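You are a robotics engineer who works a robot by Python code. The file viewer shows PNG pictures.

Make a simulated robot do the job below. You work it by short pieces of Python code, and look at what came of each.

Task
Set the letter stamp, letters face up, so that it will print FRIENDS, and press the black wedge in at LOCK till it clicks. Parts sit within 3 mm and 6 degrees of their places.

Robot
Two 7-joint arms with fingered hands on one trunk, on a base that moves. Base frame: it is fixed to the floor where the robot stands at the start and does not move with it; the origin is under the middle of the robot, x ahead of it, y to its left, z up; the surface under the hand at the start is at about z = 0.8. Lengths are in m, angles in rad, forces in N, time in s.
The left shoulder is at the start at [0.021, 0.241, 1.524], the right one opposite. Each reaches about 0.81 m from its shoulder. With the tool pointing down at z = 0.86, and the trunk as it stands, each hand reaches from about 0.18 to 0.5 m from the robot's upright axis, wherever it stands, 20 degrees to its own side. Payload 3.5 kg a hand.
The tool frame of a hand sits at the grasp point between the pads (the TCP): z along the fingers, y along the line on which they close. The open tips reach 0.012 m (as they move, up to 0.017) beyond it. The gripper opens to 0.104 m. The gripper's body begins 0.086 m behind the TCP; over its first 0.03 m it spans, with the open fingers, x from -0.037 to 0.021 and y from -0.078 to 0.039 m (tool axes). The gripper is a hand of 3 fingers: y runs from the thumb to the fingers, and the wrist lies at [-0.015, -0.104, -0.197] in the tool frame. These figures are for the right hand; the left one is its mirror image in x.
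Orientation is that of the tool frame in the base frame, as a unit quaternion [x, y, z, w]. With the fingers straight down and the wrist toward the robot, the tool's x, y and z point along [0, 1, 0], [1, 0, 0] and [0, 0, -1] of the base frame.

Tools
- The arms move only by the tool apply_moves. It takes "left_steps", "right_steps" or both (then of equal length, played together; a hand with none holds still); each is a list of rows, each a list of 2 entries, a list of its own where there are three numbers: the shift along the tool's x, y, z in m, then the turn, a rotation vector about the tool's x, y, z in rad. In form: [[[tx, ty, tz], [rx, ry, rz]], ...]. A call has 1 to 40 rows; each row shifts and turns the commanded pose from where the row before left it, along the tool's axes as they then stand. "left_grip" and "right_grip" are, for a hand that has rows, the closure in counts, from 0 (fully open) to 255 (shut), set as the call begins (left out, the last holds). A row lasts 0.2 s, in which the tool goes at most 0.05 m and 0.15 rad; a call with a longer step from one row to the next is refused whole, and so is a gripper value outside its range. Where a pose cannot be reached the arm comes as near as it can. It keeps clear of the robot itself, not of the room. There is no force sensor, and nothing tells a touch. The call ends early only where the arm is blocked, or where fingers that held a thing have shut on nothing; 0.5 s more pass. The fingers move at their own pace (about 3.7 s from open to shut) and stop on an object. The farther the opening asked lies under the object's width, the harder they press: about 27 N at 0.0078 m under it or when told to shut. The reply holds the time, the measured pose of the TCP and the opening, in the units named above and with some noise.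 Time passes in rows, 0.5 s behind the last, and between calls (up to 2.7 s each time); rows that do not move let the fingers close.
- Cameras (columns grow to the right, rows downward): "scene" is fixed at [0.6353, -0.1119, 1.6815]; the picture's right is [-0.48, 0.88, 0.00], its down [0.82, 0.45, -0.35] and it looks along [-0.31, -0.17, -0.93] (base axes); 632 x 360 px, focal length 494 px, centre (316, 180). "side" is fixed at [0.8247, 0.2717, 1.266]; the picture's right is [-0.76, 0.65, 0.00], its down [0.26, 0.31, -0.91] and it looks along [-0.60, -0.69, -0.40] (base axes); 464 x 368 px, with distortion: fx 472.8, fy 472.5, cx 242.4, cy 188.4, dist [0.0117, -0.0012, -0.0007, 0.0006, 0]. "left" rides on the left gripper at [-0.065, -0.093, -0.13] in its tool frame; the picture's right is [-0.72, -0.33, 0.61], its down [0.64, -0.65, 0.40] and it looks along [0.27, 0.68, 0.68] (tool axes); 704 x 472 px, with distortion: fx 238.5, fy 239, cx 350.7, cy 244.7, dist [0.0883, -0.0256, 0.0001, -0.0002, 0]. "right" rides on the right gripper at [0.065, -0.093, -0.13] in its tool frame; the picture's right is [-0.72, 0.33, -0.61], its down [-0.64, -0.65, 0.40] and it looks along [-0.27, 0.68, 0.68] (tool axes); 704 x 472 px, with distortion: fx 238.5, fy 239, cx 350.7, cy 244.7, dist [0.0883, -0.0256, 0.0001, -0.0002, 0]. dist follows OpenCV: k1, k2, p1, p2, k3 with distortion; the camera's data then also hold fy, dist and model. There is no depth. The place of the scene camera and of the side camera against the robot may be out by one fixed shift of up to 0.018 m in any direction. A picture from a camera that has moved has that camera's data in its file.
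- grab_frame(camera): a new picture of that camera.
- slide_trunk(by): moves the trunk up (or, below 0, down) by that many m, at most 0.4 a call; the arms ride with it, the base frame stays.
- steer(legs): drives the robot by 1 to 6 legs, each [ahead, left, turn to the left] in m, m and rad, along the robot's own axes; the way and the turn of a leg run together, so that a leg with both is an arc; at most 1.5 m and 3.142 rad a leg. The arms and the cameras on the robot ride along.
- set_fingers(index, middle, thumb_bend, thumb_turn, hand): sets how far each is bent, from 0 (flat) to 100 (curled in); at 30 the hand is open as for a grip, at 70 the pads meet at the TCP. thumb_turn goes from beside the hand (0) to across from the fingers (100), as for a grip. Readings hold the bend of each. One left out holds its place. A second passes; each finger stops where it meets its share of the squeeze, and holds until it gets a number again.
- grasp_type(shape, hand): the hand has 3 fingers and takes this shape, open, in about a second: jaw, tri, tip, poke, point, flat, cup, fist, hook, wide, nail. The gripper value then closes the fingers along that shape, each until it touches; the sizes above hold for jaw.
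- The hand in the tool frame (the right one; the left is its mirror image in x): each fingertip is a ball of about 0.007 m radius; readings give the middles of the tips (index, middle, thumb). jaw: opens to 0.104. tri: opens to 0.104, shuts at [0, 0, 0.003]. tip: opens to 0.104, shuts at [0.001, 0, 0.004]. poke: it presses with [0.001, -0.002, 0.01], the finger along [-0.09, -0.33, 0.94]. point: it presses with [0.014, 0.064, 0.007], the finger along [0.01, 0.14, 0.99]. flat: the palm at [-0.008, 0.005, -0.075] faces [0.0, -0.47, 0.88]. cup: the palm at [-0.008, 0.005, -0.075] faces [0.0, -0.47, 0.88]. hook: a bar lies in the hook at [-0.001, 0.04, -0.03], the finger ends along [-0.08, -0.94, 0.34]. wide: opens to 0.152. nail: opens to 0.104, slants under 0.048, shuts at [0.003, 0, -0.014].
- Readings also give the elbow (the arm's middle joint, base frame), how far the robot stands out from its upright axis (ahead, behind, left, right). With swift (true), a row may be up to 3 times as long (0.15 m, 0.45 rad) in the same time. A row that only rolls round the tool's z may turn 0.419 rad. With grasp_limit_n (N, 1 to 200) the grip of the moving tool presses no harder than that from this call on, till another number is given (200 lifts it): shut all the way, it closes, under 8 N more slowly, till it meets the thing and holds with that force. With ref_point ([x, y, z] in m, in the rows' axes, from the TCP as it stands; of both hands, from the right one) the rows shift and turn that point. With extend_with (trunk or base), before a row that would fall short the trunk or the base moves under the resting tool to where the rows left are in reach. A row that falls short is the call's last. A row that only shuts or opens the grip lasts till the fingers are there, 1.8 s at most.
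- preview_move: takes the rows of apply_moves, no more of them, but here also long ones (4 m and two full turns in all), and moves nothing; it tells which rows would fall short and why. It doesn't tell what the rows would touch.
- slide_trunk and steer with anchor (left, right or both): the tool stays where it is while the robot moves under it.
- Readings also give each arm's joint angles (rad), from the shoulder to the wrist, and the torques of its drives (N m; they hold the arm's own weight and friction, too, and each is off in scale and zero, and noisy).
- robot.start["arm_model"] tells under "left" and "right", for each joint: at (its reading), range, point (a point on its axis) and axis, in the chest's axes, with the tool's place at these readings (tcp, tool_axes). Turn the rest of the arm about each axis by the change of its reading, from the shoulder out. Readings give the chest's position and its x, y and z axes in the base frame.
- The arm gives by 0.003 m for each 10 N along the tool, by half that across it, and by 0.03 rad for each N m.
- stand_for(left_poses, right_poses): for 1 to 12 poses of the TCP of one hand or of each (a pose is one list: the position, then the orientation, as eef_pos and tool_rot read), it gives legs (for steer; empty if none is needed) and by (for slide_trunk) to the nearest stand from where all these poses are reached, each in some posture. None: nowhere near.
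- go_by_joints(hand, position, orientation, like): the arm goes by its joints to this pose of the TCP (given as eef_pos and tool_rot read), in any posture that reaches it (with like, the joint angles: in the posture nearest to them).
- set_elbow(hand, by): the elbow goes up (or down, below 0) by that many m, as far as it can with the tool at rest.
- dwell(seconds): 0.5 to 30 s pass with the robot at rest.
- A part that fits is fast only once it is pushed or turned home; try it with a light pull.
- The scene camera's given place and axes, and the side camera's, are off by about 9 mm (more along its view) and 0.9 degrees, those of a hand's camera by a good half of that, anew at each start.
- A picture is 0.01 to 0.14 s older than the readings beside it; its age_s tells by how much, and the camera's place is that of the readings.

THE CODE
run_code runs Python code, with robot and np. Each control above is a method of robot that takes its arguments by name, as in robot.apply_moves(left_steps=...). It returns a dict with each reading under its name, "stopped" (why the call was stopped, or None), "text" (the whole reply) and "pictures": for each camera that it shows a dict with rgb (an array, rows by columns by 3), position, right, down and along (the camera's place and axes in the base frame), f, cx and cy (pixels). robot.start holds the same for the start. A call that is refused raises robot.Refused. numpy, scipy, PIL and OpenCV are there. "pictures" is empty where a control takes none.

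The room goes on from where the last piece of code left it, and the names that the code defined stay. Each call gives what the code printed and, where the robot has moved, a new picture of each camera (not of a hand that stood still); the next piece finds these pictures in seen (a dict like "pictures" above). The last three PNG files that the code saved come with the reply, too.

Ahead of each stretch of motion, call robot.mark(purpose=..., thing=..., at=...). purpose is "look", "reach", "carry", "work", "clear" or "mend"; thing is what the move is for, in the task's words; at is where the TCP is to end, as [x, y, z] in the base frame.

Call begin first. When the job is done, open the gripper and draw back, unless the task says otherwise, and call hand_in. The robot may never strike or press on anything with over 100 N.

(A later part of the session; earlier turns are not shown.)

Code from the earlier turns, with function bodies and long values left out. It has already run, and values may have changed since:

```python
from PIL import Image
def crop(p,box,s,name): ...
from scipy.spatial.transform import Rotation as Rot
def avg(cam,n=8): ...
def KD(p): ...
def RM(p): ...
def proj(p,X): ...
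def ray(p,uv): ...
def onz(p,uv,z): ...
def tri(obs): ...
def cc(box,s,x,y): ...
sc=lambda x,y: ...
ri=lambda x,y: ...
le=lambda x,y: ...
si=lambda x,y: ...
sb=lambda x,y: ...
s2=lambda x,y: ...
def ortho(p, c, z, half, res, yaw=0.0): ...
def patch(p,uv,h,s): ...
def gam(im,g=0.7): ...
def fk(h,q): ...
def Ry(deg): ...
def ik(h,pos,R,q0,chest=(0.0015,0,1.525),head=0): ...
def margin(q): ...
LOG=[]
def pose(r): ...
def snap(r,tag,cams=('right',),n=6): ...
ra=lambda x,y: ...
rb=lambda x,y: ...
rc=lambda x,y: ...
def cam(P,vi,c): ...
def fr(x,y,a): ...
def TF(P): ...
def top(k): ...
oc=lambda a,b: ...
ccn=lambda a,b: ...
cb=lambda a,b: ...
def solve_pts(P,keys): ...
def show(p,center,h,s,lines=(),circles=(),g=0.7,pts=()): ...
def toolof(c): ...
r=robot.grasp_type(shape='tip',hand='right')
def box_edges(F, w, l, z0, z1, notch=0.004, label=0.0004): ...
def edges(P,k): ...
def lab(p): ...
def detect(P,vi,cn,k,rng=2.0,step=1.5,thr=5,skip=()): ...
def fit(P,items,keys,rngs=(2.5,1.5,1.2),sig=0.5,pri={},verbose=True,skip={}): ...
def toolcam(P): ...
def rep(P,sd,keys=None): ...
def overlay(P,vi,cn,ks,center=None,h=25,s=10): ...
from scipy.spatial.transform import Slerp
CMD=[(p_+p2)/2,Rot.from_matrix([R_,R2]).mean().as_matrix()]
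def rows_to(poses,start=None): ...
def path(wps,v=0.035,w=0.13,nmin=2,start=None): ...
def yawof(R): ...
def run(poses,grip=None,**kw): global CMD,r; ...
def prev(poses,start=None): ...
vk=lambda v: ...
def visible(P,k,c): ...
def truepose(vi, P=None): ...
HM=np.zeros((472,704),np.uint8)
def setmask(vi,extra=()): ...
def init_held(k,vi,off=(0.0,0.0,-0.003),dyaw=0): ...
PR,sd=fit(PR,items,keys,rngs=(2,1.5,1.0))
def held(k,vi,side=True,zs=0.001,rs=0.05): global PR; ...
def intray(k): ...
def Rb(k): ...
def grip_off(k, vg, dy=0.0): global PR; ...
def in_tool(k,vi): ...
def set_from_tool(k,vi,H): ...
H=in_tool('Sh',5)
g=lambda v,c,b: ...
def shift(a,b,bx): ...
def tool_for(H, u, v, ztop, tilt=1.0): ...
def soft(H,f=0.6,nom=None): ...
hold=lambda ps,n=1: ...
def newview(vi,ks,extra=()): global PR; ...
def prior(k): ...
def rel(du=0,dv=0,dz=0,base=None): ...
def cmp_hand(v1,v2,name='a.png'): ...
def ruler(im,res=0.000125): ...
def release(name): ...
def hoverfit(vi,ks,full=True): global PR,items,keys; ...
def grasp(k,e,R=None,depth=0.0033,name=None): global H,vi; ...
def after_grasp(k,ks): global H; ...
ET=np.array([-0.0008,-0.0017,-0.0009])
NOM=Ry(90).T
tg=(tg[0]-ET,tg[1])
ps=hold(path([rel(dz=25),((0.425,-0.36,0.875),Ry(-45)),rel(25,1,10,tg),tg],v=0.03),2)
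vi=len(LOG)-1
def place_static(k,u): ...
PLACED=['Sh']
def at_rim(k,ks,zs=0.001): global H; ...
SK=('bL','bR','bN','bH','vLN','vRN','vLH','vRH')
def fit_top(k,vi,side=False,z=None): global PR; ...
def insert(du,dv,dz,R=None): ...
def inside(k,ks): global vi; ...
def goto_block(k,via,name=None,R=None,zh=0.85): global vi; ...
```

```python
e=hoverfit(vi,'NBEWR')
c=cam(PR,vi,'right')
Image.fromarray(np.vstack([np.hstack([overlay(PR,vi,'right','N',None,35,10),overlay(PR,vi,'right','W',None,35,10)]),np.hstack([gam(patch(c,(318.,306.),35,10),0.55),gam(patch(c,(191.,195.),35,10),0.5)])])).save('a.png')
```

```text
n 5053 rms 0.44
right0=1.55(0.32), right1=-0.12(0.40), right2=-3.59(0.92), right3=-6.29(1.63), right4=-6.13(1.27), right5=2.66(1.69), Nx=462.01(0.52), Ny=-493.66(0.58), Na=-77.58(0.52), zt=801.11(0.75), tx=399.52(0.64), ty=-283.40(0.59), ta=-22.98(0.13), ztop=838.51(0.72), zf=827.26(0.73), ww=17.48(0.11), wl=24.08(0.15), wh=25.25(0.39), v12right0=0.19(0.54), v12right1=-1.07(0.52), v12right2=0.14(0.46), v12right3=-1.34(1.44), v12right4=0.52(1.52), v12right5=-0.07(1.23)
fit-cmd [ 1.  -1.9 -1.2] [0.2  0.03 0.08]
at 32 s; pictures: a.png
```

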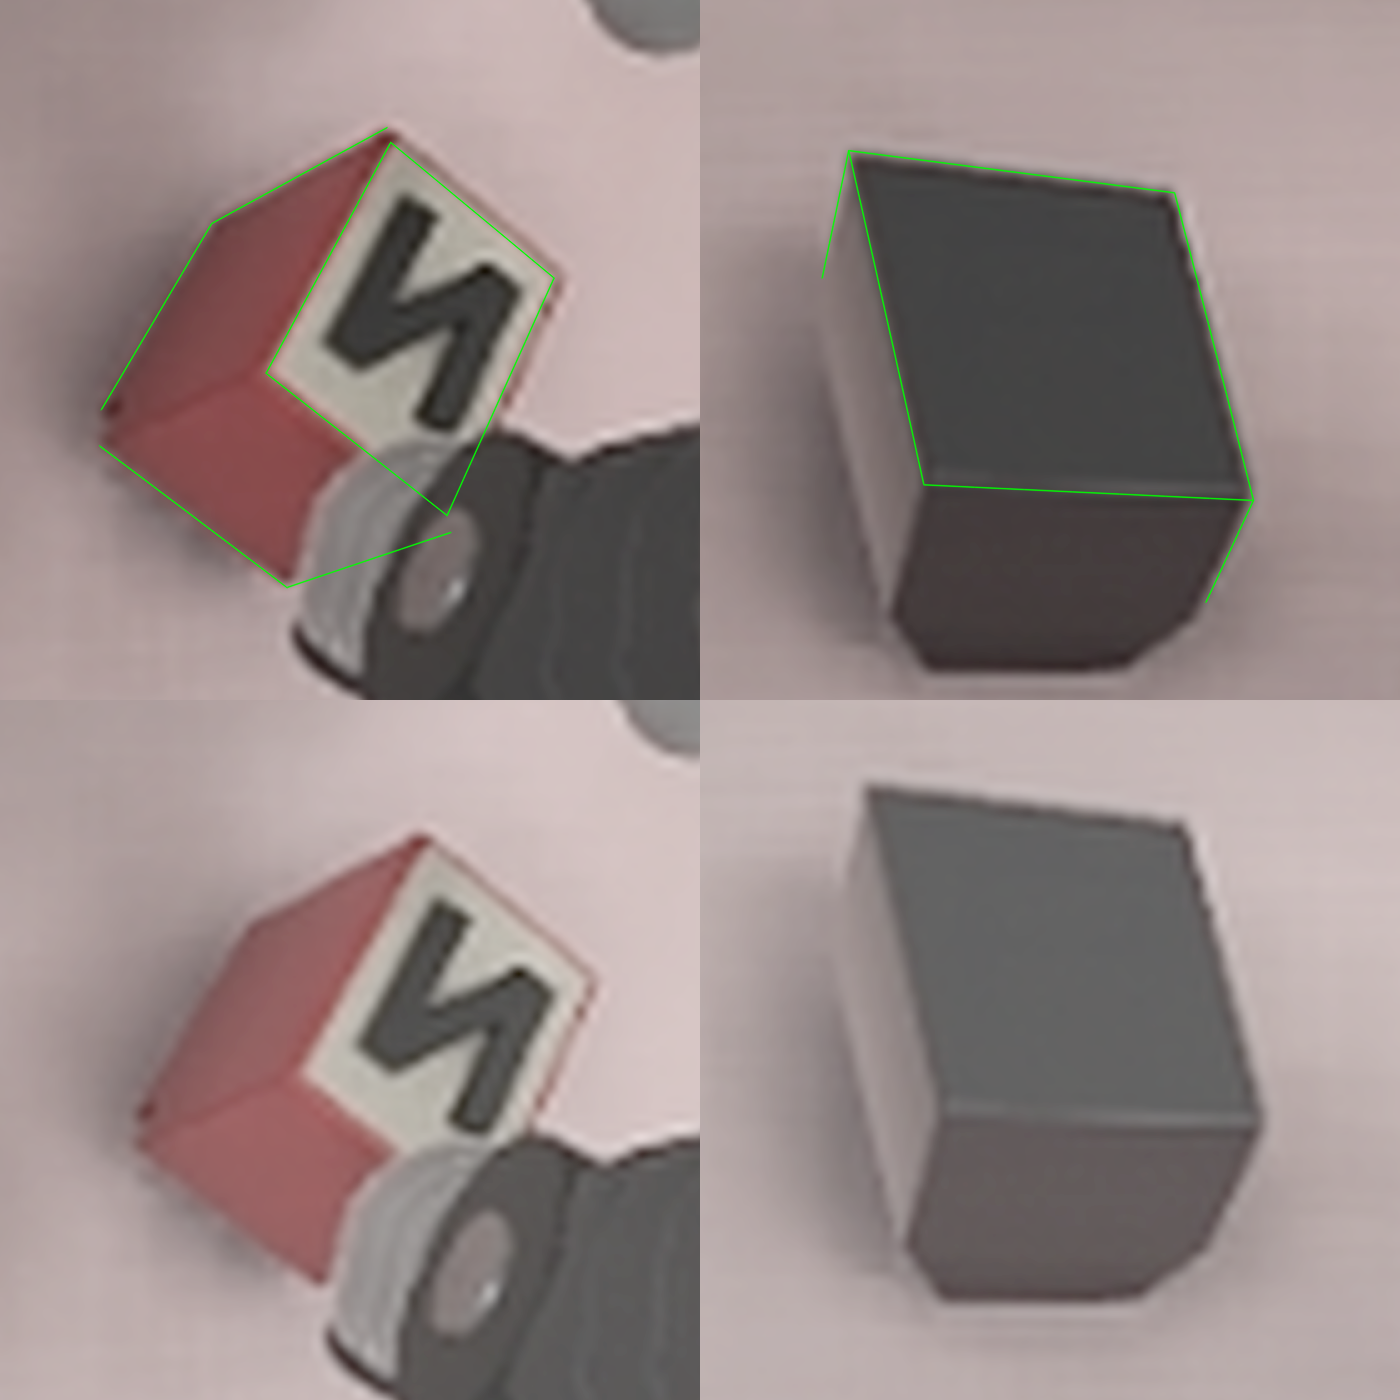

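```python
grasp('N',e); after_grasp('N','BEWR')
```

```text
t 33.0 stopped None pos [ 0.4598 -0.4944  0.8262] err mm [-0.5 -2.5 -0.7] rot err deg [0.23 0.02 0.21] w 0.0367 tips [[-0.0002, 0.0262, 0.0037], [-0.0084, -0.0046, -0.0483], [-0.0001, -0.0271, 0.0033]] q [-0.206, 0.377, 0.415, 1.761, -0.173, -1.471, 1.314]
t 34.5 stopped None pos [ 0.4596 -0.4944  0.8263] err mm [-0.7 -2.5 -0.6] rot err deg [0.23 0.02 0.21] w 0.0182 tips [[0.0016, 0.0143, 0.004], [-0.0088, -0.0042, -0.0519], [0.0004, -0.0191, 0.0029]] q [-0.206, 0.377, 0.415, 1.761, -0.173, -1.473, 1.314]
v13right0=0.35(0.15), v13right1=-0.12(0.18), v13right2=0.30(0.06), v13right3=-1.95(0.96), v13right4=0.39(0.89), v13right5=-0.36(0.42)
fit-cmd [-0.6 -1.2 -0.8]
Nhx=461.85(0.11), Nhy=-493.44(0.17), Nhz=829.05(0.10), Nha=-83.92(0.75), Nhrx=-4.36(0.78), Nhry=1.10(0.39)
Nh top uvz [169.  139.4 829.1] bottom [166.9 138.8 801.2] dyaw -60.9
in tool [ 2.11  0.81 -2.88]
in-hand rot [4.1 1.3 6.6]
at 35 s; pictures: scene, right, side, a.png
```

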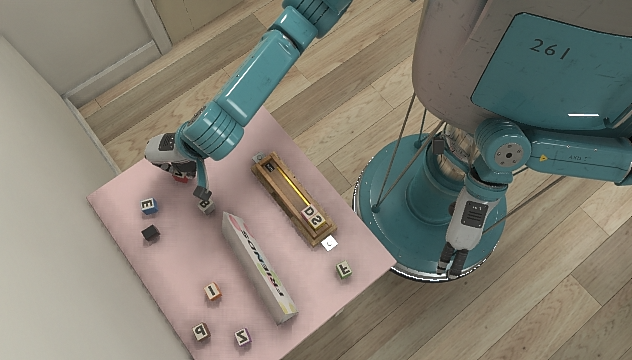

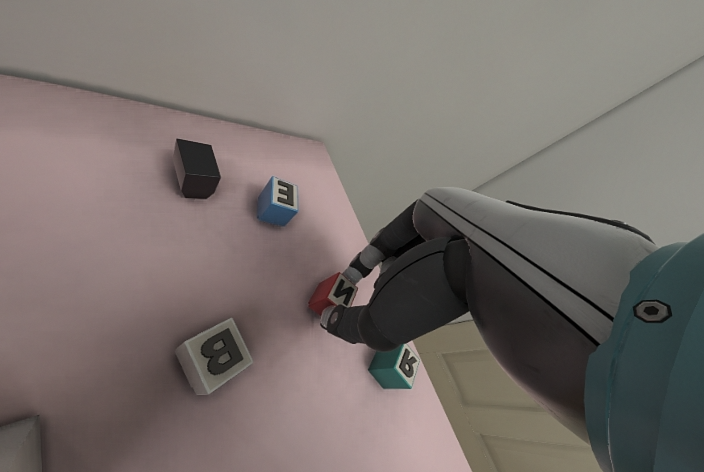

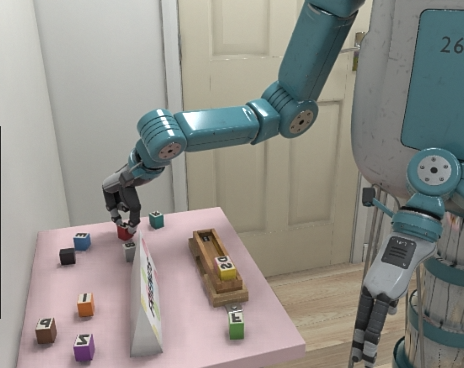

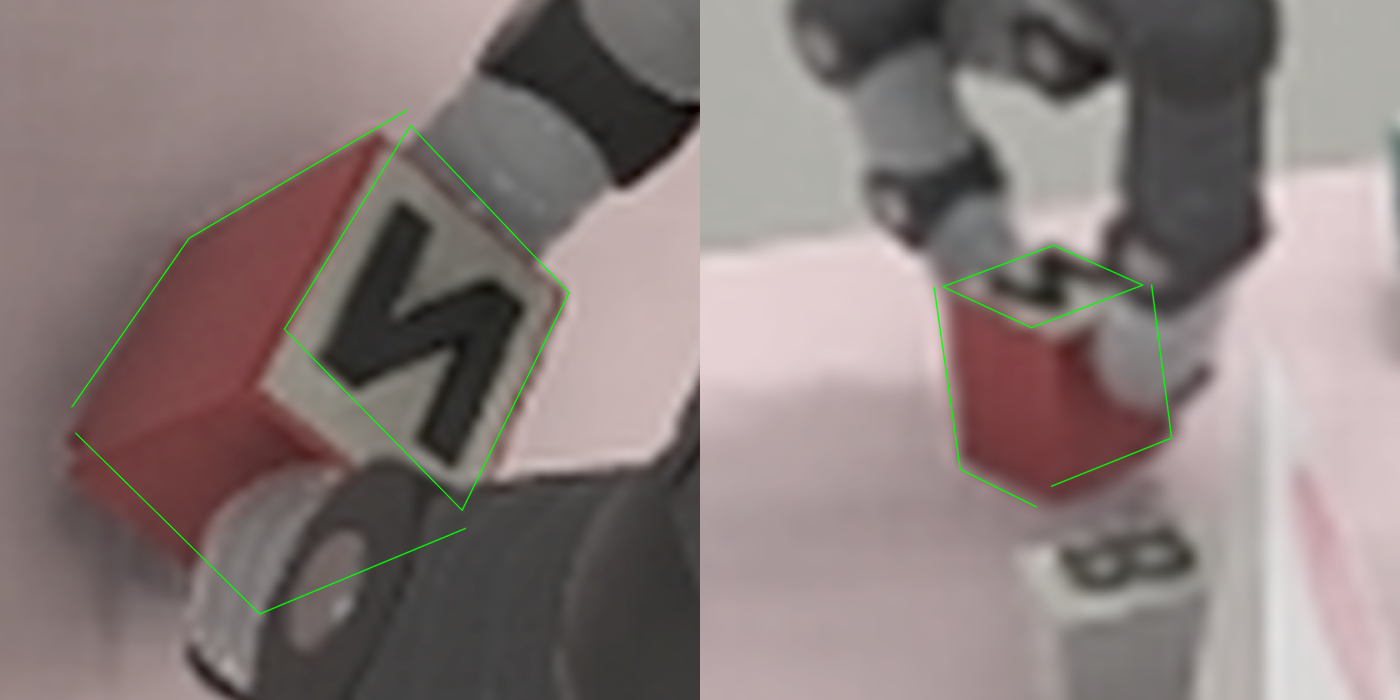

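```python
def score(k,vi):
    d=detect(PR,vi,'right',k,1.0); E=edges(PR,k)[0]; c=cam(PR,vi,'right')
    X=[E[int(i)][1]+(E[int(i)][2]-E[int(i)][1])*t for i,t in d[:,:2]]; rr=((proj(c,X)-d[:,2:4])*d[:,4:6]).sum(1); return np.exp(-0.5*(rr/0.4)**2).sum()
def grip_off(k,vg):
    global PR
    best=None; p,R=truepose(vg); setmask(vg); z=PR['zt']+PR['wh' if k[0]=='W' else 'bh']; ks=[k+a for a in ['x','y','z','a','rx','ry']]
    for dy in (-0.004,-0.0025,-0.001,0.0005,0.002):
        X=np.array([PR[k[0]+'x'],PR[k[0]+'y'],z])+R[:,1]*dy
        PR.update({k+'x':X[0],k+'y':X[1],k+'z':z,k+'a':PR[k[0]+'a'],k+'rx':0.,k+'ry':0.})
        PR,sd=fit(PR,[(vg,'right',k)],ks,rngs=(2,1.5,1.0),pri={k+'z':(z,0.0001),k+'rx':(0,0.02),k+'ry':(0,0.02)},verbose=False); s=score(k,vg)
        if best is None or s>best[0]: best=(s,dict(PR),sd)
    PR=best[1]; rep(PR,best[2]); return in_tool(k,vg)
after_grasp('N','BEWR')
```

```text
v13right0=0.36(0.15), v13right1=-0.12(0.18), v13right2=0.30(0.06), v13right3=-1.92(0.96), v13right4=0.42(0.89), v13right5=-0.34(0.42)
fit-cmd [-0.7 -1.2 -0.8]
Nhx=461.64(0.08), Nhy=-490.47(0.15), Nhz=829.06(0.10), Nha=-77.89(0.59), Nhrx=0.08(0.51), Nhry=0.14(0.29)
in tool [ 2.55 -2.13 -2.88]
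in-hand rot [-0.2  0.1  0.6]
at 35 s; pictures: a.png
```

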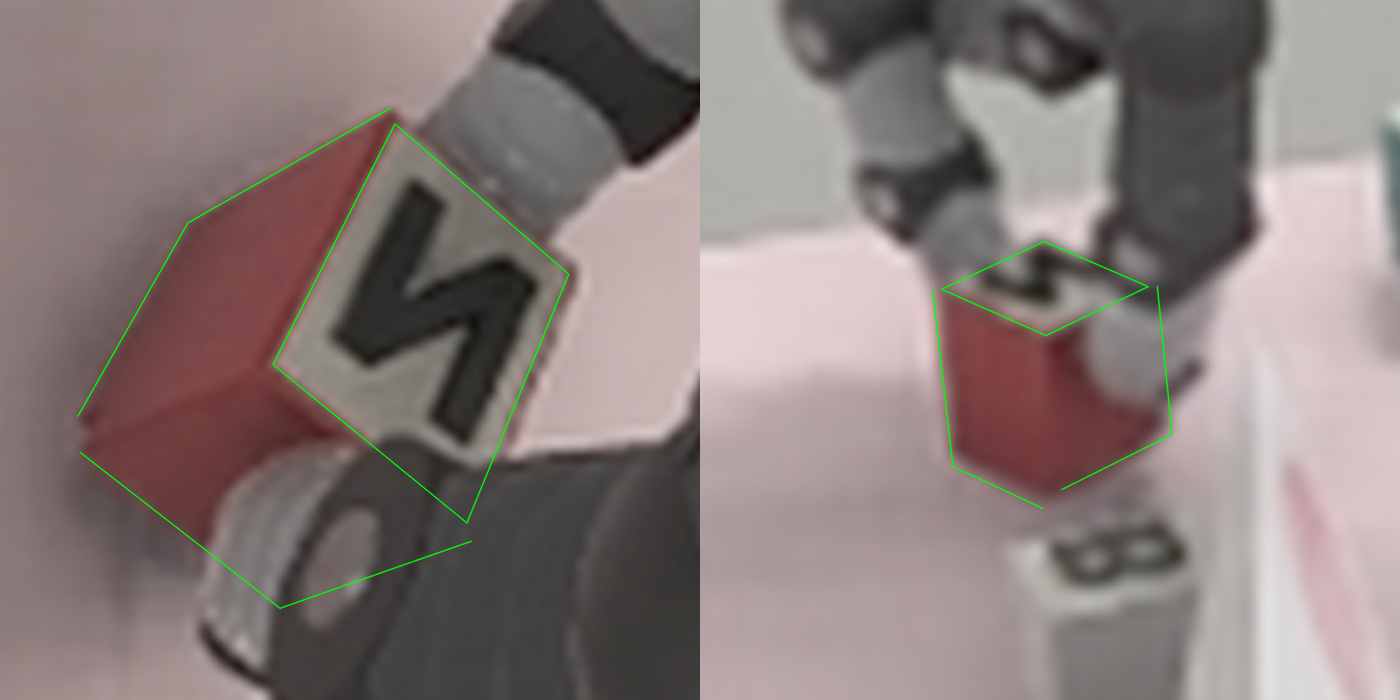

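```python
ET=np.array([-0.0005,-0.0019,-0.001])
def carry(k,u,via,name=None,nom=None,gap=4,lift=25,dz=0.003):
    global vi
    tg=tool_for((H[0],NOM if nom is None else nom),(u+gap)*1e-3,0,PR['ztop']+PR['wh' if k=='W' else 'bh']+dz); tg=(tg[0]-ET,tg[1])
    ps=hold(path([rel(dz=lift)]+via+[rel(14,1,10,tg),tg],v=0.03),2)
    t=robot.preview_move(right_steps=rows_to(ps))['text']; print(t)
    if not t.startswith('every row'): raise Exception('reach')
    robot.mark(purpose='carry',thing=name or 'letter '+k,at=list(TF(PR)(u*1e-3,0,0.852)))
    run(ps); snap(r,'rim'+k,('right','side','scene')); vi=len(LOG)-1
def at_rim(k,ks):
    global H,PR
    set_from_tool(k,vi,H); newview(vi,ks,PLACED+[k]); set_from_tool(k,vi,H); print('from grasp:'); intray(k)
    for j in PLACED[-2:]: fit_top(j,vi,z=PR['zf']+PR['bh'])
    setmask(vi,PLACED[-1:]); P0=dict(PR)
    PR,sd=fit(PR,[(vi,'right',k),(vi,'side',k)],[k+a for a in ['x','y','z','a','rx','ry']],rngs=(1.5,1.0),skip={k:('bL','bH','bR')},pri={k+'z':(PR[k+'z'],0.0005),k+'rx':(PR[k+'rx'],0.015),k+'ry':(PR[k+'ry'],0.015)},verbose=False); print('refit:'); intray(k); PR=P0
    print('glyph shift',shift(LOG[vi-1]['right'],LOG[vi]['right'],(338,281,354,300)))
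    Image.fromarray(np.hstack([overlay(PR,vi,'right',[k,'T'],None,50,7),overlay(PR,vi,'side',[k]+PLACED[-1:],None,25,14)])).save('a.png')
carry('N',-30.2,[((0.43,-0.41,0.878),Ry(-55))]); at_rim('Nh','TFR')
```

```text
every row is in reach
right fingertips at the last pose, as now bent (base frame): [[0.425, -0.266, 0.863], [0.404, -0.269, 0.919], [0.394, -0.254, 0.864]]
t 37.3 stopped None pos [ 0.4113 -0.2623  0.8666] err mm [ 0.1 -1.7 -1. ] rot err deg [-0.06  0.1  -0.02] w 0.018 tips [[0.0016, 0.0143, 0.004], [-0.0091, -0.003, -0.0583], [0.0004, -0.0191, 0.0029]] q [-0.483, 0.382, -0.068, 2.33, -0.244, -1.36, 0.99]
v14right0=0.81(0.19), v14right1=-0.47(0.25), v14right2=0.35(0.10), v14right3=0.57(1.09), v14right4=0.84(0.80), v14right5=0.43(0.47)
fit-cmd [-0.3 -1.7 -0.6]
from grasp:
Nh top uvz [-2.650e+01  1.000e-01  8.698e+02] bottom [-2.650e+01  2.000e-01  8.419e+02] dyaw -0.7
Sh top uvz [-69.7  -1.  855.2] bottom [-69.7  -1.  827.3] dyaw -0.1
Dh top uvz [-50.3   0.  855.2] bottom [-50.3   0.  827.3] dyaw 0.1
refit:
Nh top uvz [-2.660e+01 -1.000e-01  8.701e+02] bottom [-2.680e+01 -1.000e-01  8.422e+02] dyaw -0.2
glyph shift [-0.32420596  0.4292598 ]
at 37 s; pictures: scene, right, side, a.png
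```

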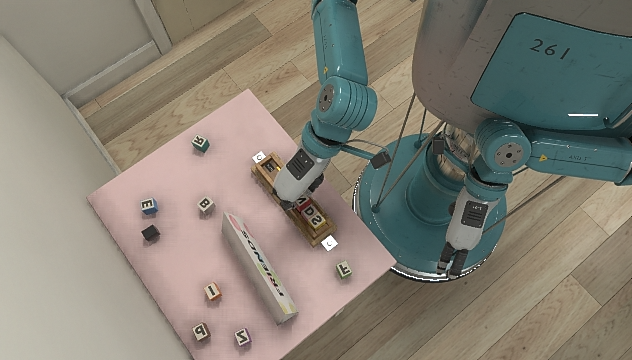

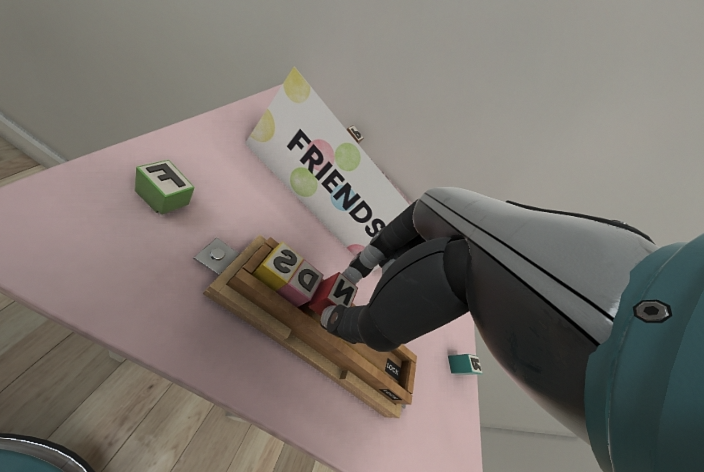

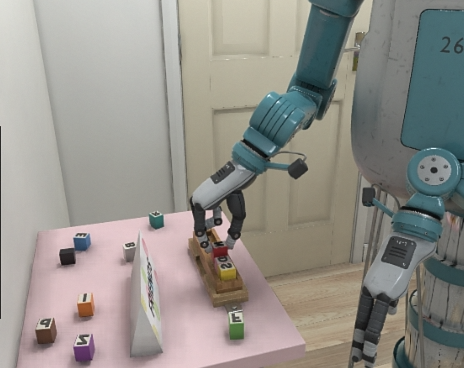

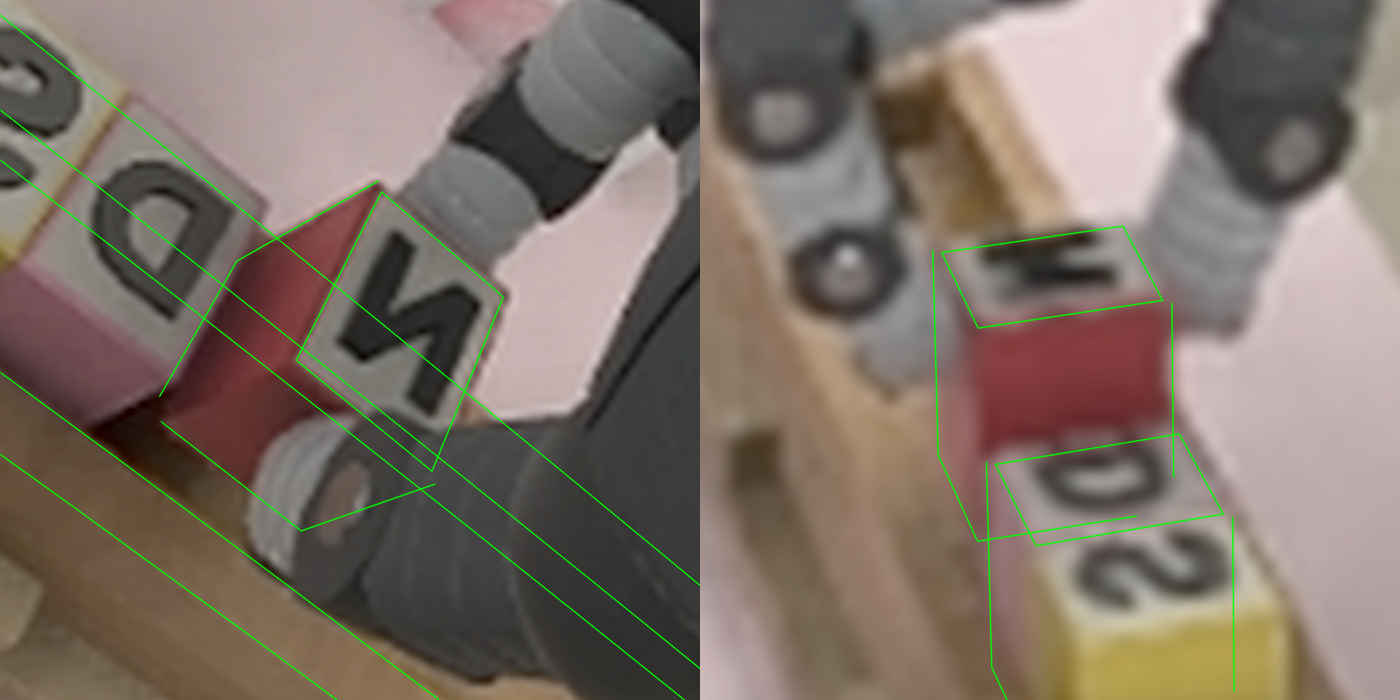

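```python
insert(-3.5,0,-15.0); inside('Nh','TFR')
```

```text
t 38.8 stopped None pos [ 0.4124 -0.259   0.8523] err mm [-0.2 -1.7 -0.3] rot err deg [ 0.06 -0.1  -0.18] w 0.018 tips [[0.0016, 0.0143, 0.004], [-0.0091, -0.003, -0.0583], [0.0004, -0.0191, 0.0029]] q [-0.478, 0.365, -0.086, 2.278, -0.271, -1.314, 1.004]
v15right0=0.44(0.20), v15right1=-0.35(0.24), v15right2=-0.47(0.09), v15right3=1.84(1.12), v15right4=2.09(0.89), v15right5=0.56(0.46)
fit-cmd [-0.7 -1.5 -0.8]
Nh top uvz [-3.000e+01 -3.000e-01  8.547e+02] bottom [-3.010e+01 -3.000e-01  8.268e+02] dyaw -0.7
Sh top uvz [-69.9  -1.1 855.2] bottom [-69.9  -1.1 827.3] dyaw 0.8
Dh top uvz [-50.2   0.9 855.2] bottom [-50.2   0.9 827.3] dyaw 0.1
Nh top uvz [-3.000e+01 -4.000e-01  8.552e+02] bottom [-3.000e+01 -4.000e-01  8.273e+02] dyaw 0.3
[-0.5, 2.18, 1.92, 5.03, -0.28, 0.39, 0.11] [-0.82, 1.84, 1.63, 4.86, -0.27, 0.22, 0.04]
glyph shift px [-0.08666335 -0.20339964]
at 39 s; pictures: scene, right, side, b.png, a.png
```

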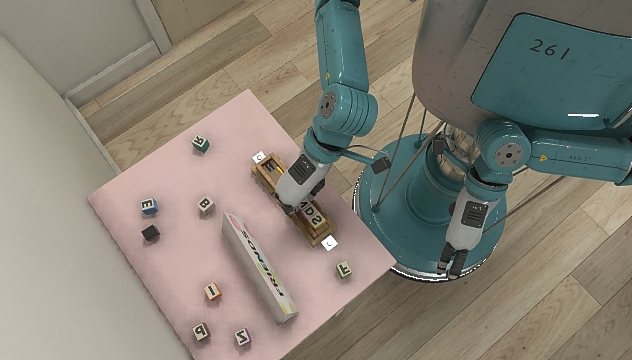

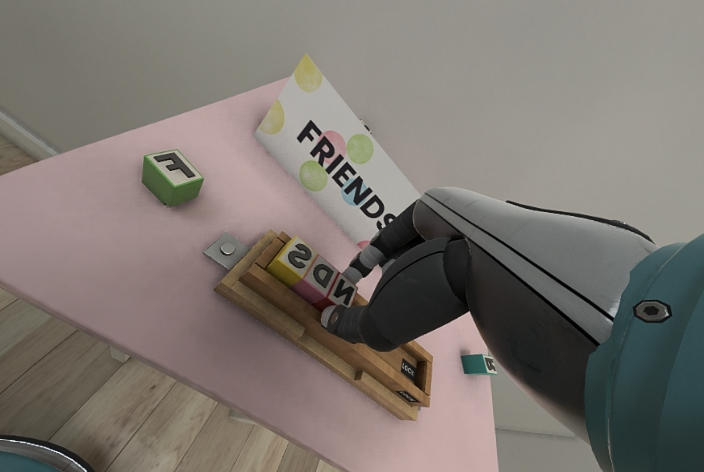

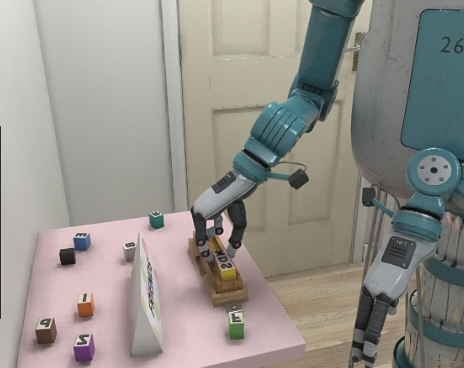

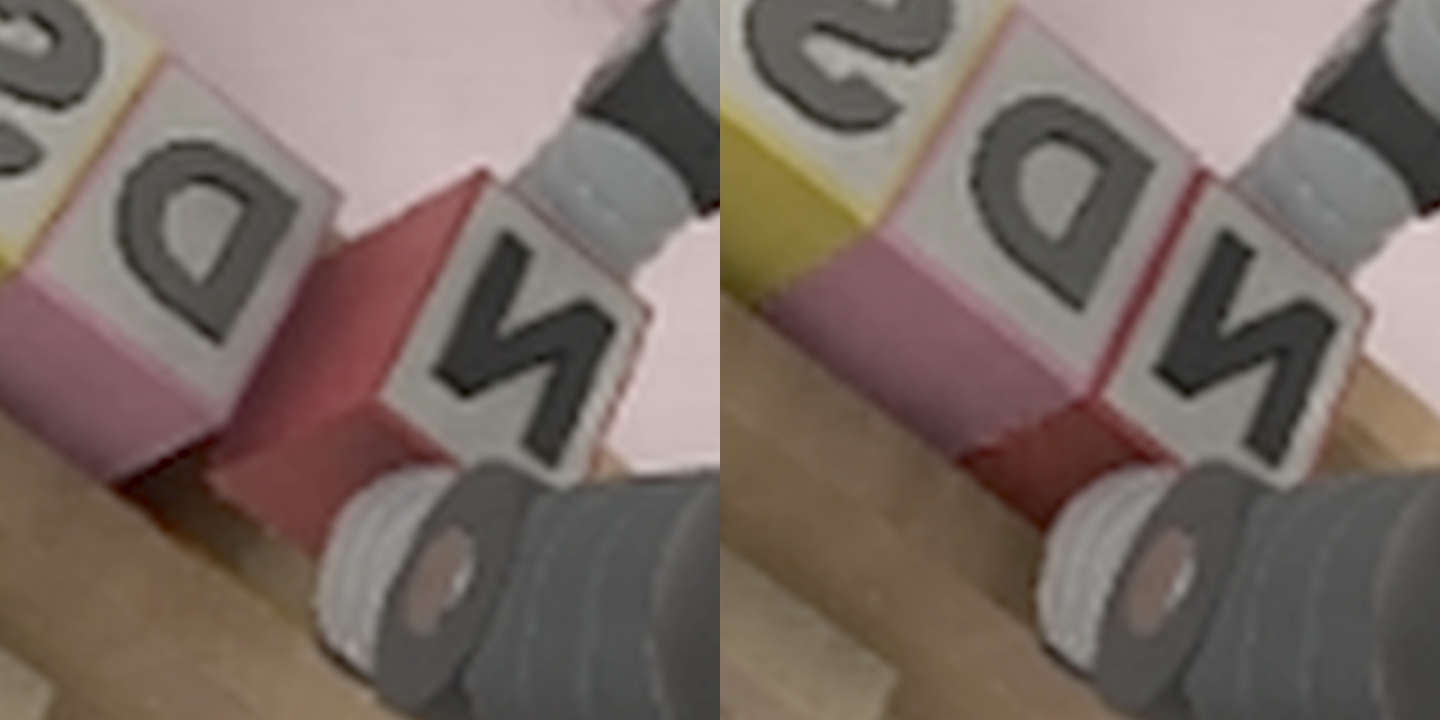

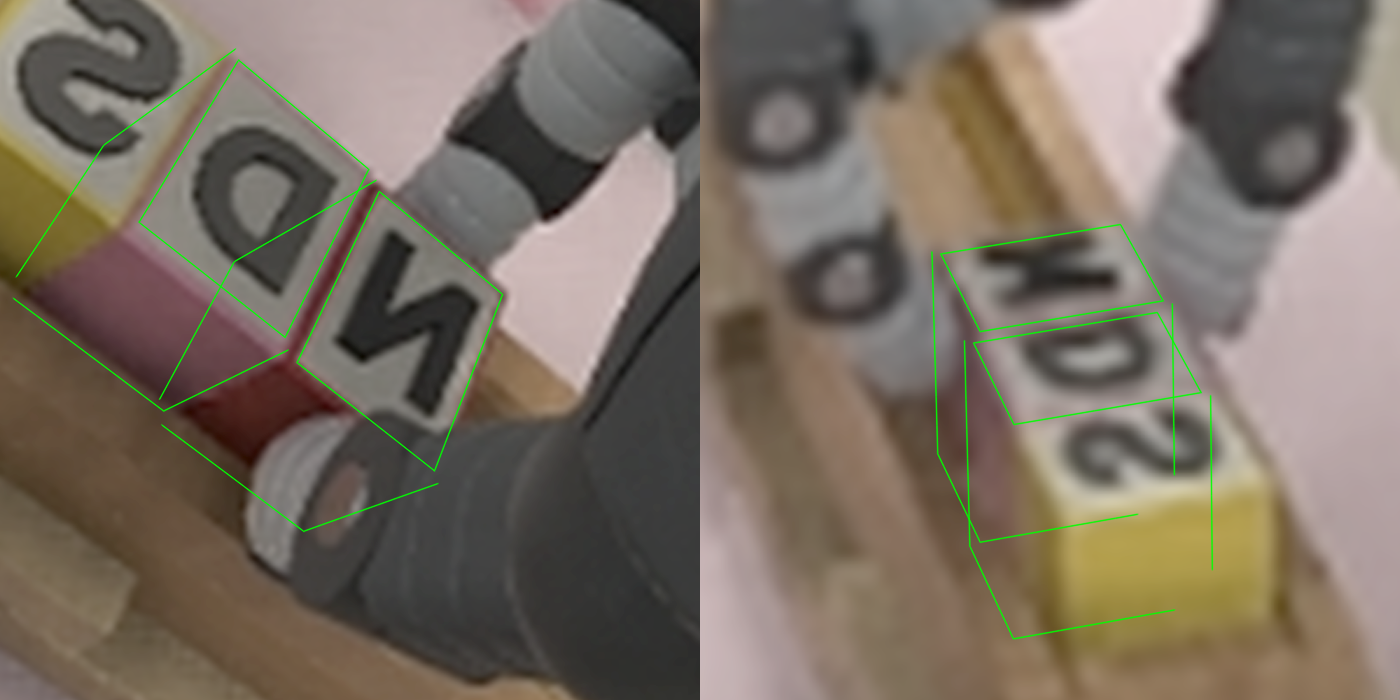

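```python
release('letter N'); PLACED.append('Nh')
goto_block('E',[((0.445,-0.41,0.892),Ry(-35))])
e=hoverfit(vi,'EWB')
Image.fromarray(np.hstack([overlay(PR,vi,'right','E',None,35,10),overlay(PR,vi,'right','W',None,35,10)])).save('a.png')
```

```text
t 40.4 stopped None pos [ 0.4122 -0.2593  0.852 ] err mm [-0.4 -2.  -0.6] rot err deg [ 0.06 -0.1  -0.18] w 0.036 tips [[-0.0006, 0.0266, 0.0043], [-0.009, -0.0035, -0.0478], [0.0002, -0.0268, 0.0037]] q [-0.478, 0.365, -0.086, 2.278, -0.271, -1.314, 1.004]
every row is in reach
right fingertips at the last pose, as now bent (base frame): [[0.56, -0.527, 0.845], [0.532, -0.513, 0.897], [0.522, -0.49, 0.846]]
t 43.5 stopped None pos [ 0.5408 -0.5084  0.8482] err mm [-0.5 -0.5 -1.8] rot err deg [ 0.34  0.39 -0.01] w 0.036 tips [[-0.0006, 0.0266, 0.0043], [-0.009, -0.0037, -0.0473], [0.0002, -0.0268, 0.0037]] q [-0.19, 0.665, 0.332, 1.613, 0.204, -1.138, 0.927]
n 5204 rms 0.45
right0=1.69(0.31), right1=-0.16(0.39), right2=-3.54(0.90), right3=-6.07(1.59), right4=-5.47(1.24), right5=3.23(1.63), Ex=541.17(0.51), Ey=-508.31(0.61), Ea=-44.77(0.29), zt=801.17(0.73), tx=399.50(0.64), ty=-283.56(0.58), ta=-22.98(0.12), ztop=838.57(0.71), zf=827.31(0.72), ww=17.47(0.09), wl=23.98(0.14), wh=25.24(0.38), v16right0=-0.58(0.44), v16right1=0.07(0.47), v16right2=-0.21(0.45), v16right3=-2.41(1.72), v16right4=4.33(1.62), v16right5=3.43(1.51)
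fit-cmd [-1.2 -1.  -2.3] [0.34 0.42 0.15]
at 44 s; pictures: scene, right, side, a.png
```

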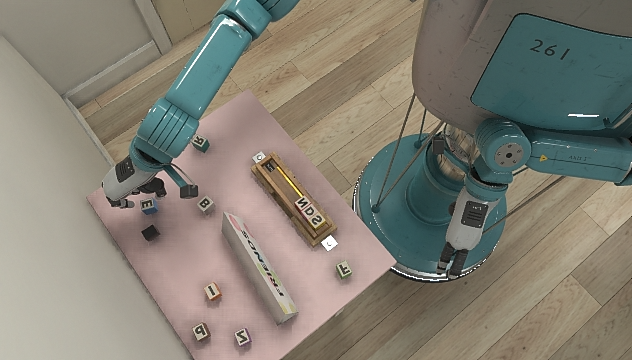

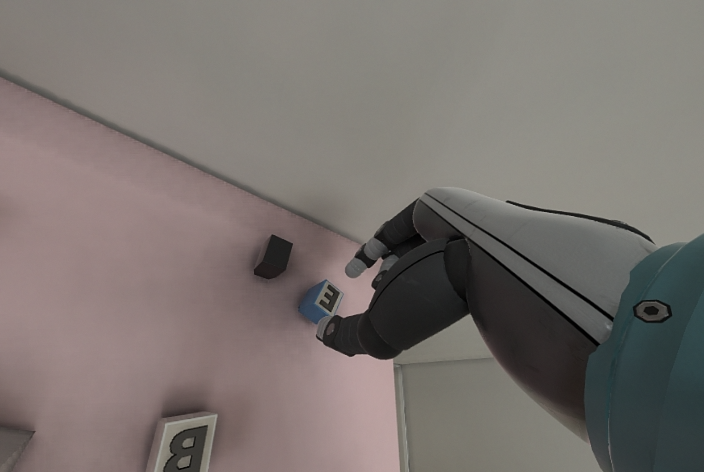

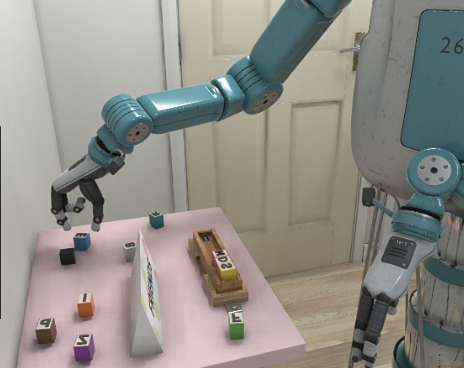

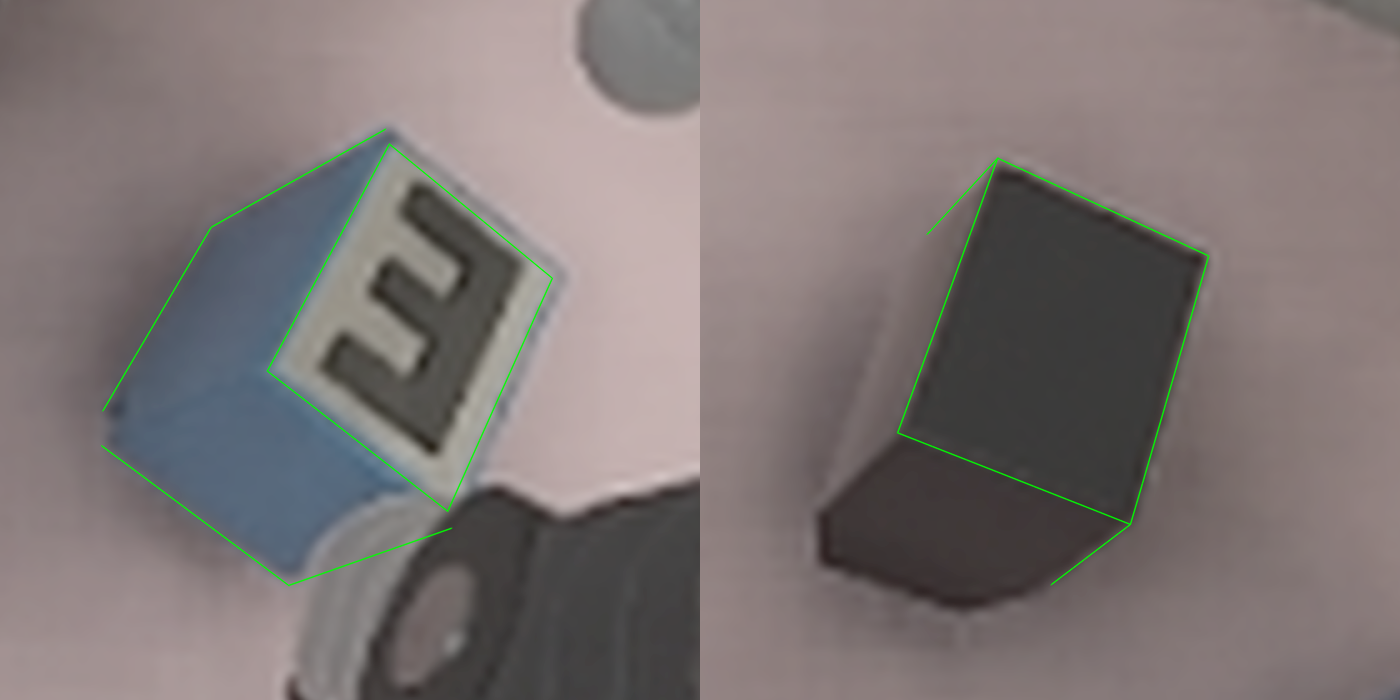

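```python
def ecorr(e): 
    m=0.5*e+0.5*np.array([-0.4,-1.0,-0.8])*1e-3; m[2]=-0.001; return m-CMD[1][:,1]*0.0012
grasp('E',ecorr(e)); after_grasp('E','WB')
```

```text
t 44.4 stopped None pos [ 0.5417 -0.5093  0.8248] err mm [-0.6 -0.6 -2. ] rot err deg [ 0.34  0.39 -0.06] w 0.036 tips [[-0.0006, 0.0266, 0.0043], [-0.009, -0.0037, -0.0473], [0.0002, -0.0268, 0.0037]] q [-0.162, 0.642, 0.3, 1.531, 0.176, -1.07, 0.927]
t 45.9 stopped None pos [ 0.5417 -0.5095  0.825 ] err mm [-0.6 -0.8 -1.8] rot err deg [ 0.27  0.24 -0.21] w 0.0181 tips [[0.0017, 0.0153, 0.0037], [-0.0083, -0.0028, -0.0521], [-0.0002, -0.0188, 0.0035]] q [-0.162, 0.642, 0.302, 1.531, 0.176, -1.07, 0.927]
v17right0=0.63(0.32), v17right1=-0.17(0.30), v17right2=0.49(0.48), v17right3=-2.69(1.70), v17right4=2.17(1.67), v17right5=3.84(1.45)
fit-cmd [-0.7 -1.6 -1.2]
Ehx=540.74(0.15), Ehy=-507.70(0.17), Ehz=829.09(0.10), Eha=-43.15(0.68), Ehrx=0.19(0.72), Ehry=0.37(0.32)
in tool [ 1.28 -2.45 -3.42]
in-hand rot [-0.6  0.4 -1.5]
at 46 s; pictures: scene, right, side, a.png
```

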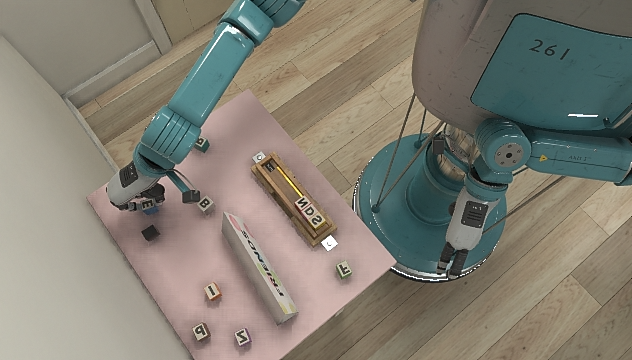

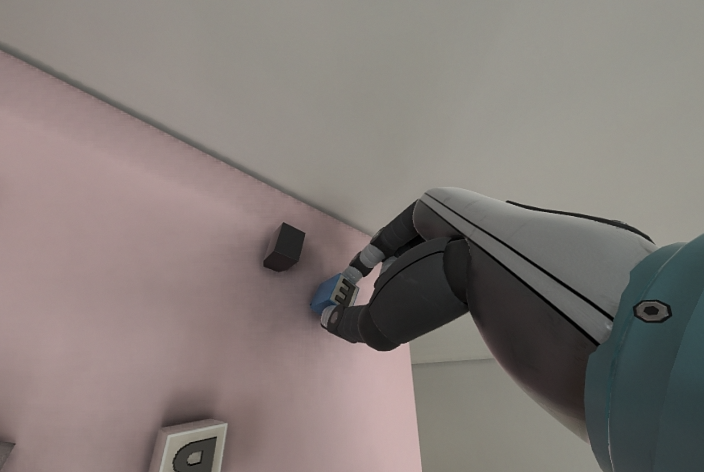

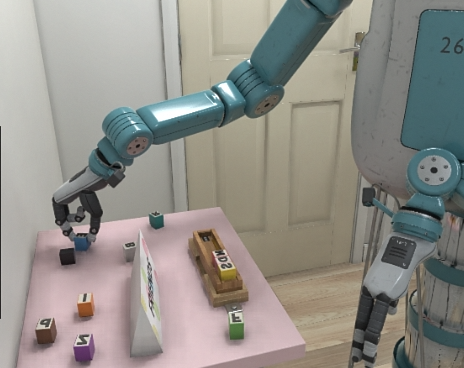

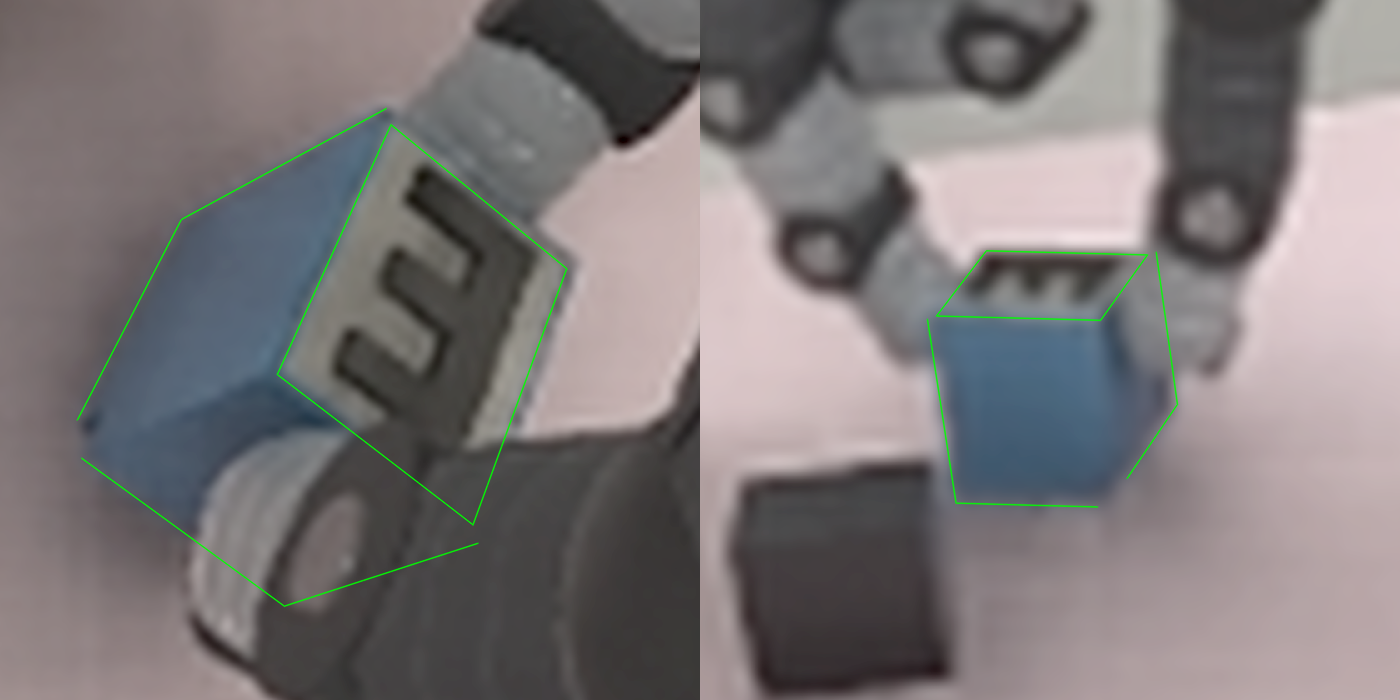

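```python
ET=np.array([-0.0004,-0.0017,-0.0007])
carry('E',-10.0,[((0.45,-0.43,0.878),Ry(-35))],nom=soft(H,0.4)[1],lift=30); at_rim('Eh','TFR')
```

```text
in-hand rot [-0.6  0.4 -1.5]
every row is in reach
right fingertips at the last pose, as now bent (base frame): [[0.419, -0.285, 0.862], [0.399, -0.286, 0.918], [0.387, -0.272, 0.863]]
t 48.9 stopped None pos [ 0.4037 -0.2795  0.8659] err mm [-0.3 -1.  -0.9] rot err deg [0.26 0.26 0.05] w 0.0178 tips [[0.0006, 0.0136, 0.0035], [-0.0075, -0.0018, -0.059], [-0.0002, -0.0188, 0.0035]] q [-0.541, 0.374, 0.01, 2.342, -0.199, -1.318, 0.956]
v18right0=-0.26(0.19), v18right1=-1.05(0.25), v18right2=-0.62(0.09), v18right3=1.69(1.09), v18right4=0.79(0.81), v18right5=0.31(0.48)
fit-cmd [-0.2 -1.5 -0.4]
from grasp:
Eh top uvz [-6.300e+00  1.000e-01  8.698e+02] bottom [-6.400e+00  1.000e-01  8.419e+02] dyaw 0.8
Dh top uvz [-4.970e+01 -1.000e-01  8.552e+02] bottom [-4.970e+01 -1.000e-01  8.273e+02] dyaw 0.2
Nh top uvz [-2.990e+01 -6.000e-01  8.552e+02] bottom [-2.990e+01 -6.000e-01  8.273e+02] dyaw 0.5
refit:
Eh top uvz [-6.000e+00 -2.000e-01  8.698e+02] bottom [-6.600e+00 -3.000e-01  8.418e+02] dyaw -0.7
glyph shift [0.53371    0.62616944]
at 49 s; pictures: scene, right, side, a.png
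```

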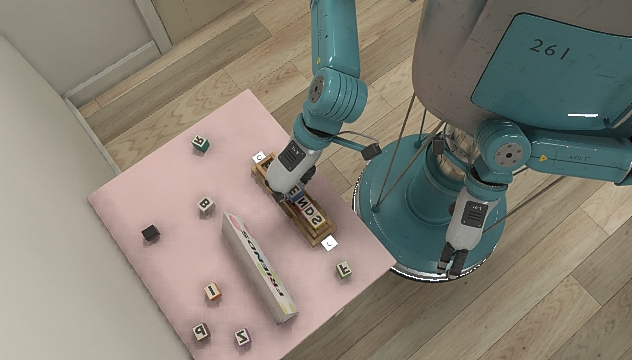

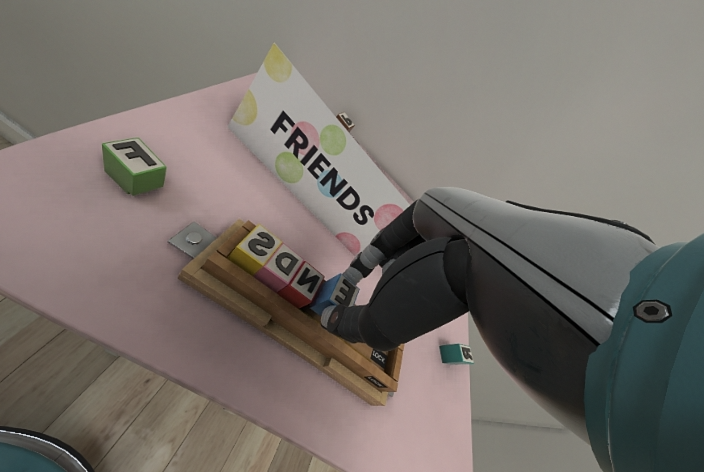

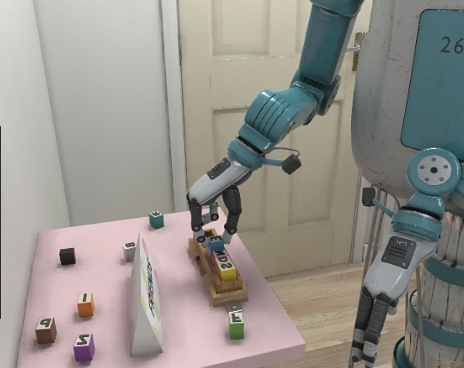

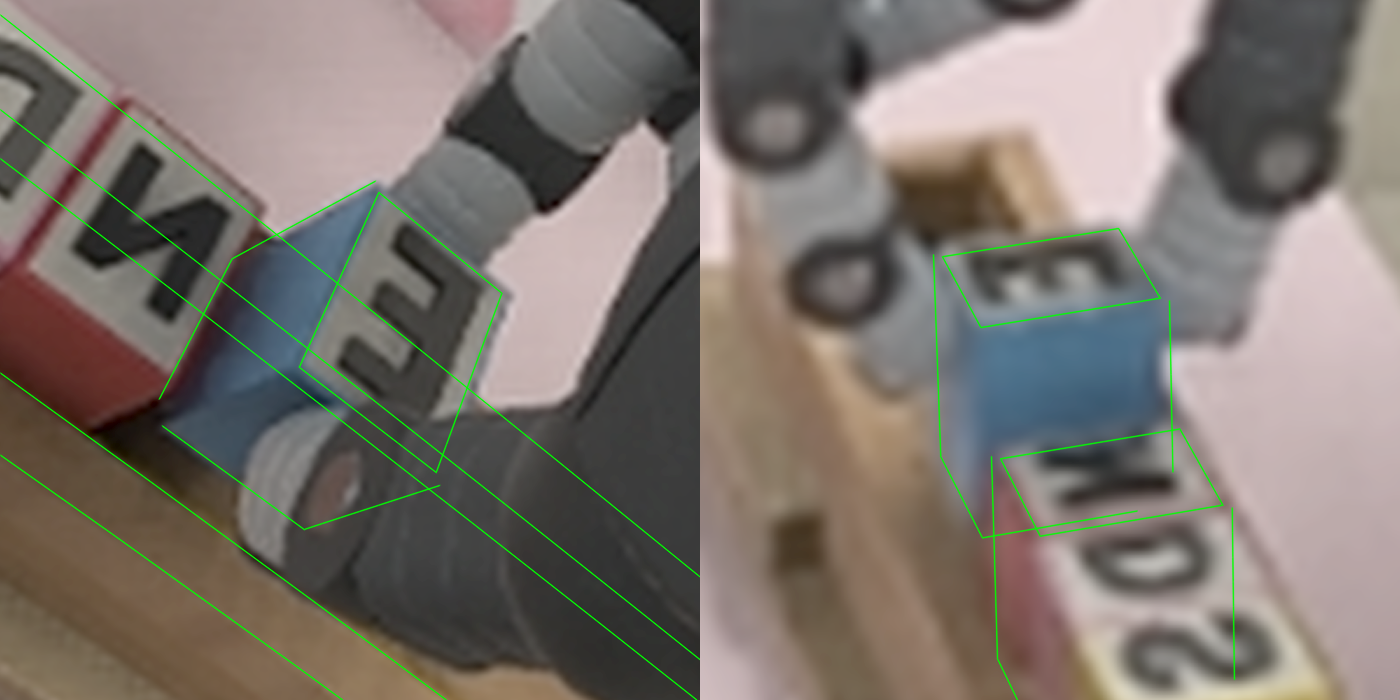

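```python
insert(-3.7,0,-14.6); inside('Eh','TFR')
```

```text
t 50.4 stopped None pos [ 0.4066 -0.2771  0.8518] err mm [ 1.2 -2.  -0.4] rot err deg [0.26 0.26 0.05] w 0.0178 tips [[0.0006, 0.0136, 0.0035], [-0.0075, -0.0018, -0.059], [-0.0002, -0.0188, 0.0035]] q [-0.527, 0.356, -0.01, 2.292, -0.223, -1.279, 0.967]
v19right0=0.39(0.18), v19right1=-0.34(0.23), v19right2=1.00(0.08), v19right3=0.97(1.08), v19right4=1.26(0.81), v19right5=-0.69(0.45)
fit-cmd [ 0.  -1.4 -0.1]
Eh top uvz [-1.010e+01  3.000e-01  8.555e+02] bottom [-1.040e+01  3.000e-01  8.276e+02] dyaw 0.8
Dh top uvz [-4.950e+01 -1.000e-01  8.552e+02] bottom [-4.950e+01 -1.000e-01  8.273e+02] dyaw -0.2
Nh top uvz [-2.990e+01 -6.000e-01  8.552e+02] bottom [-2.990e+01 -6.000e-01  8.273e+02] dyaw 0.1
Eh top uvz [-9.900e+00 -3.000e-01  8.552e+02] bottom [-9.900e+00 -3.000e-01  8.273e+02] dyaw -0.5
[-1.04, 2.38, 2.22, 5.1, -0.24, 0.46, 0.06] [-0.51, 2.61, 1.86, 5.04, -0.38, 0.38, 0.04]
glyph shift px [-0.22214897 -0.01839184]
at 50 s; pictures: scene, right, side, b.png, a.png
```

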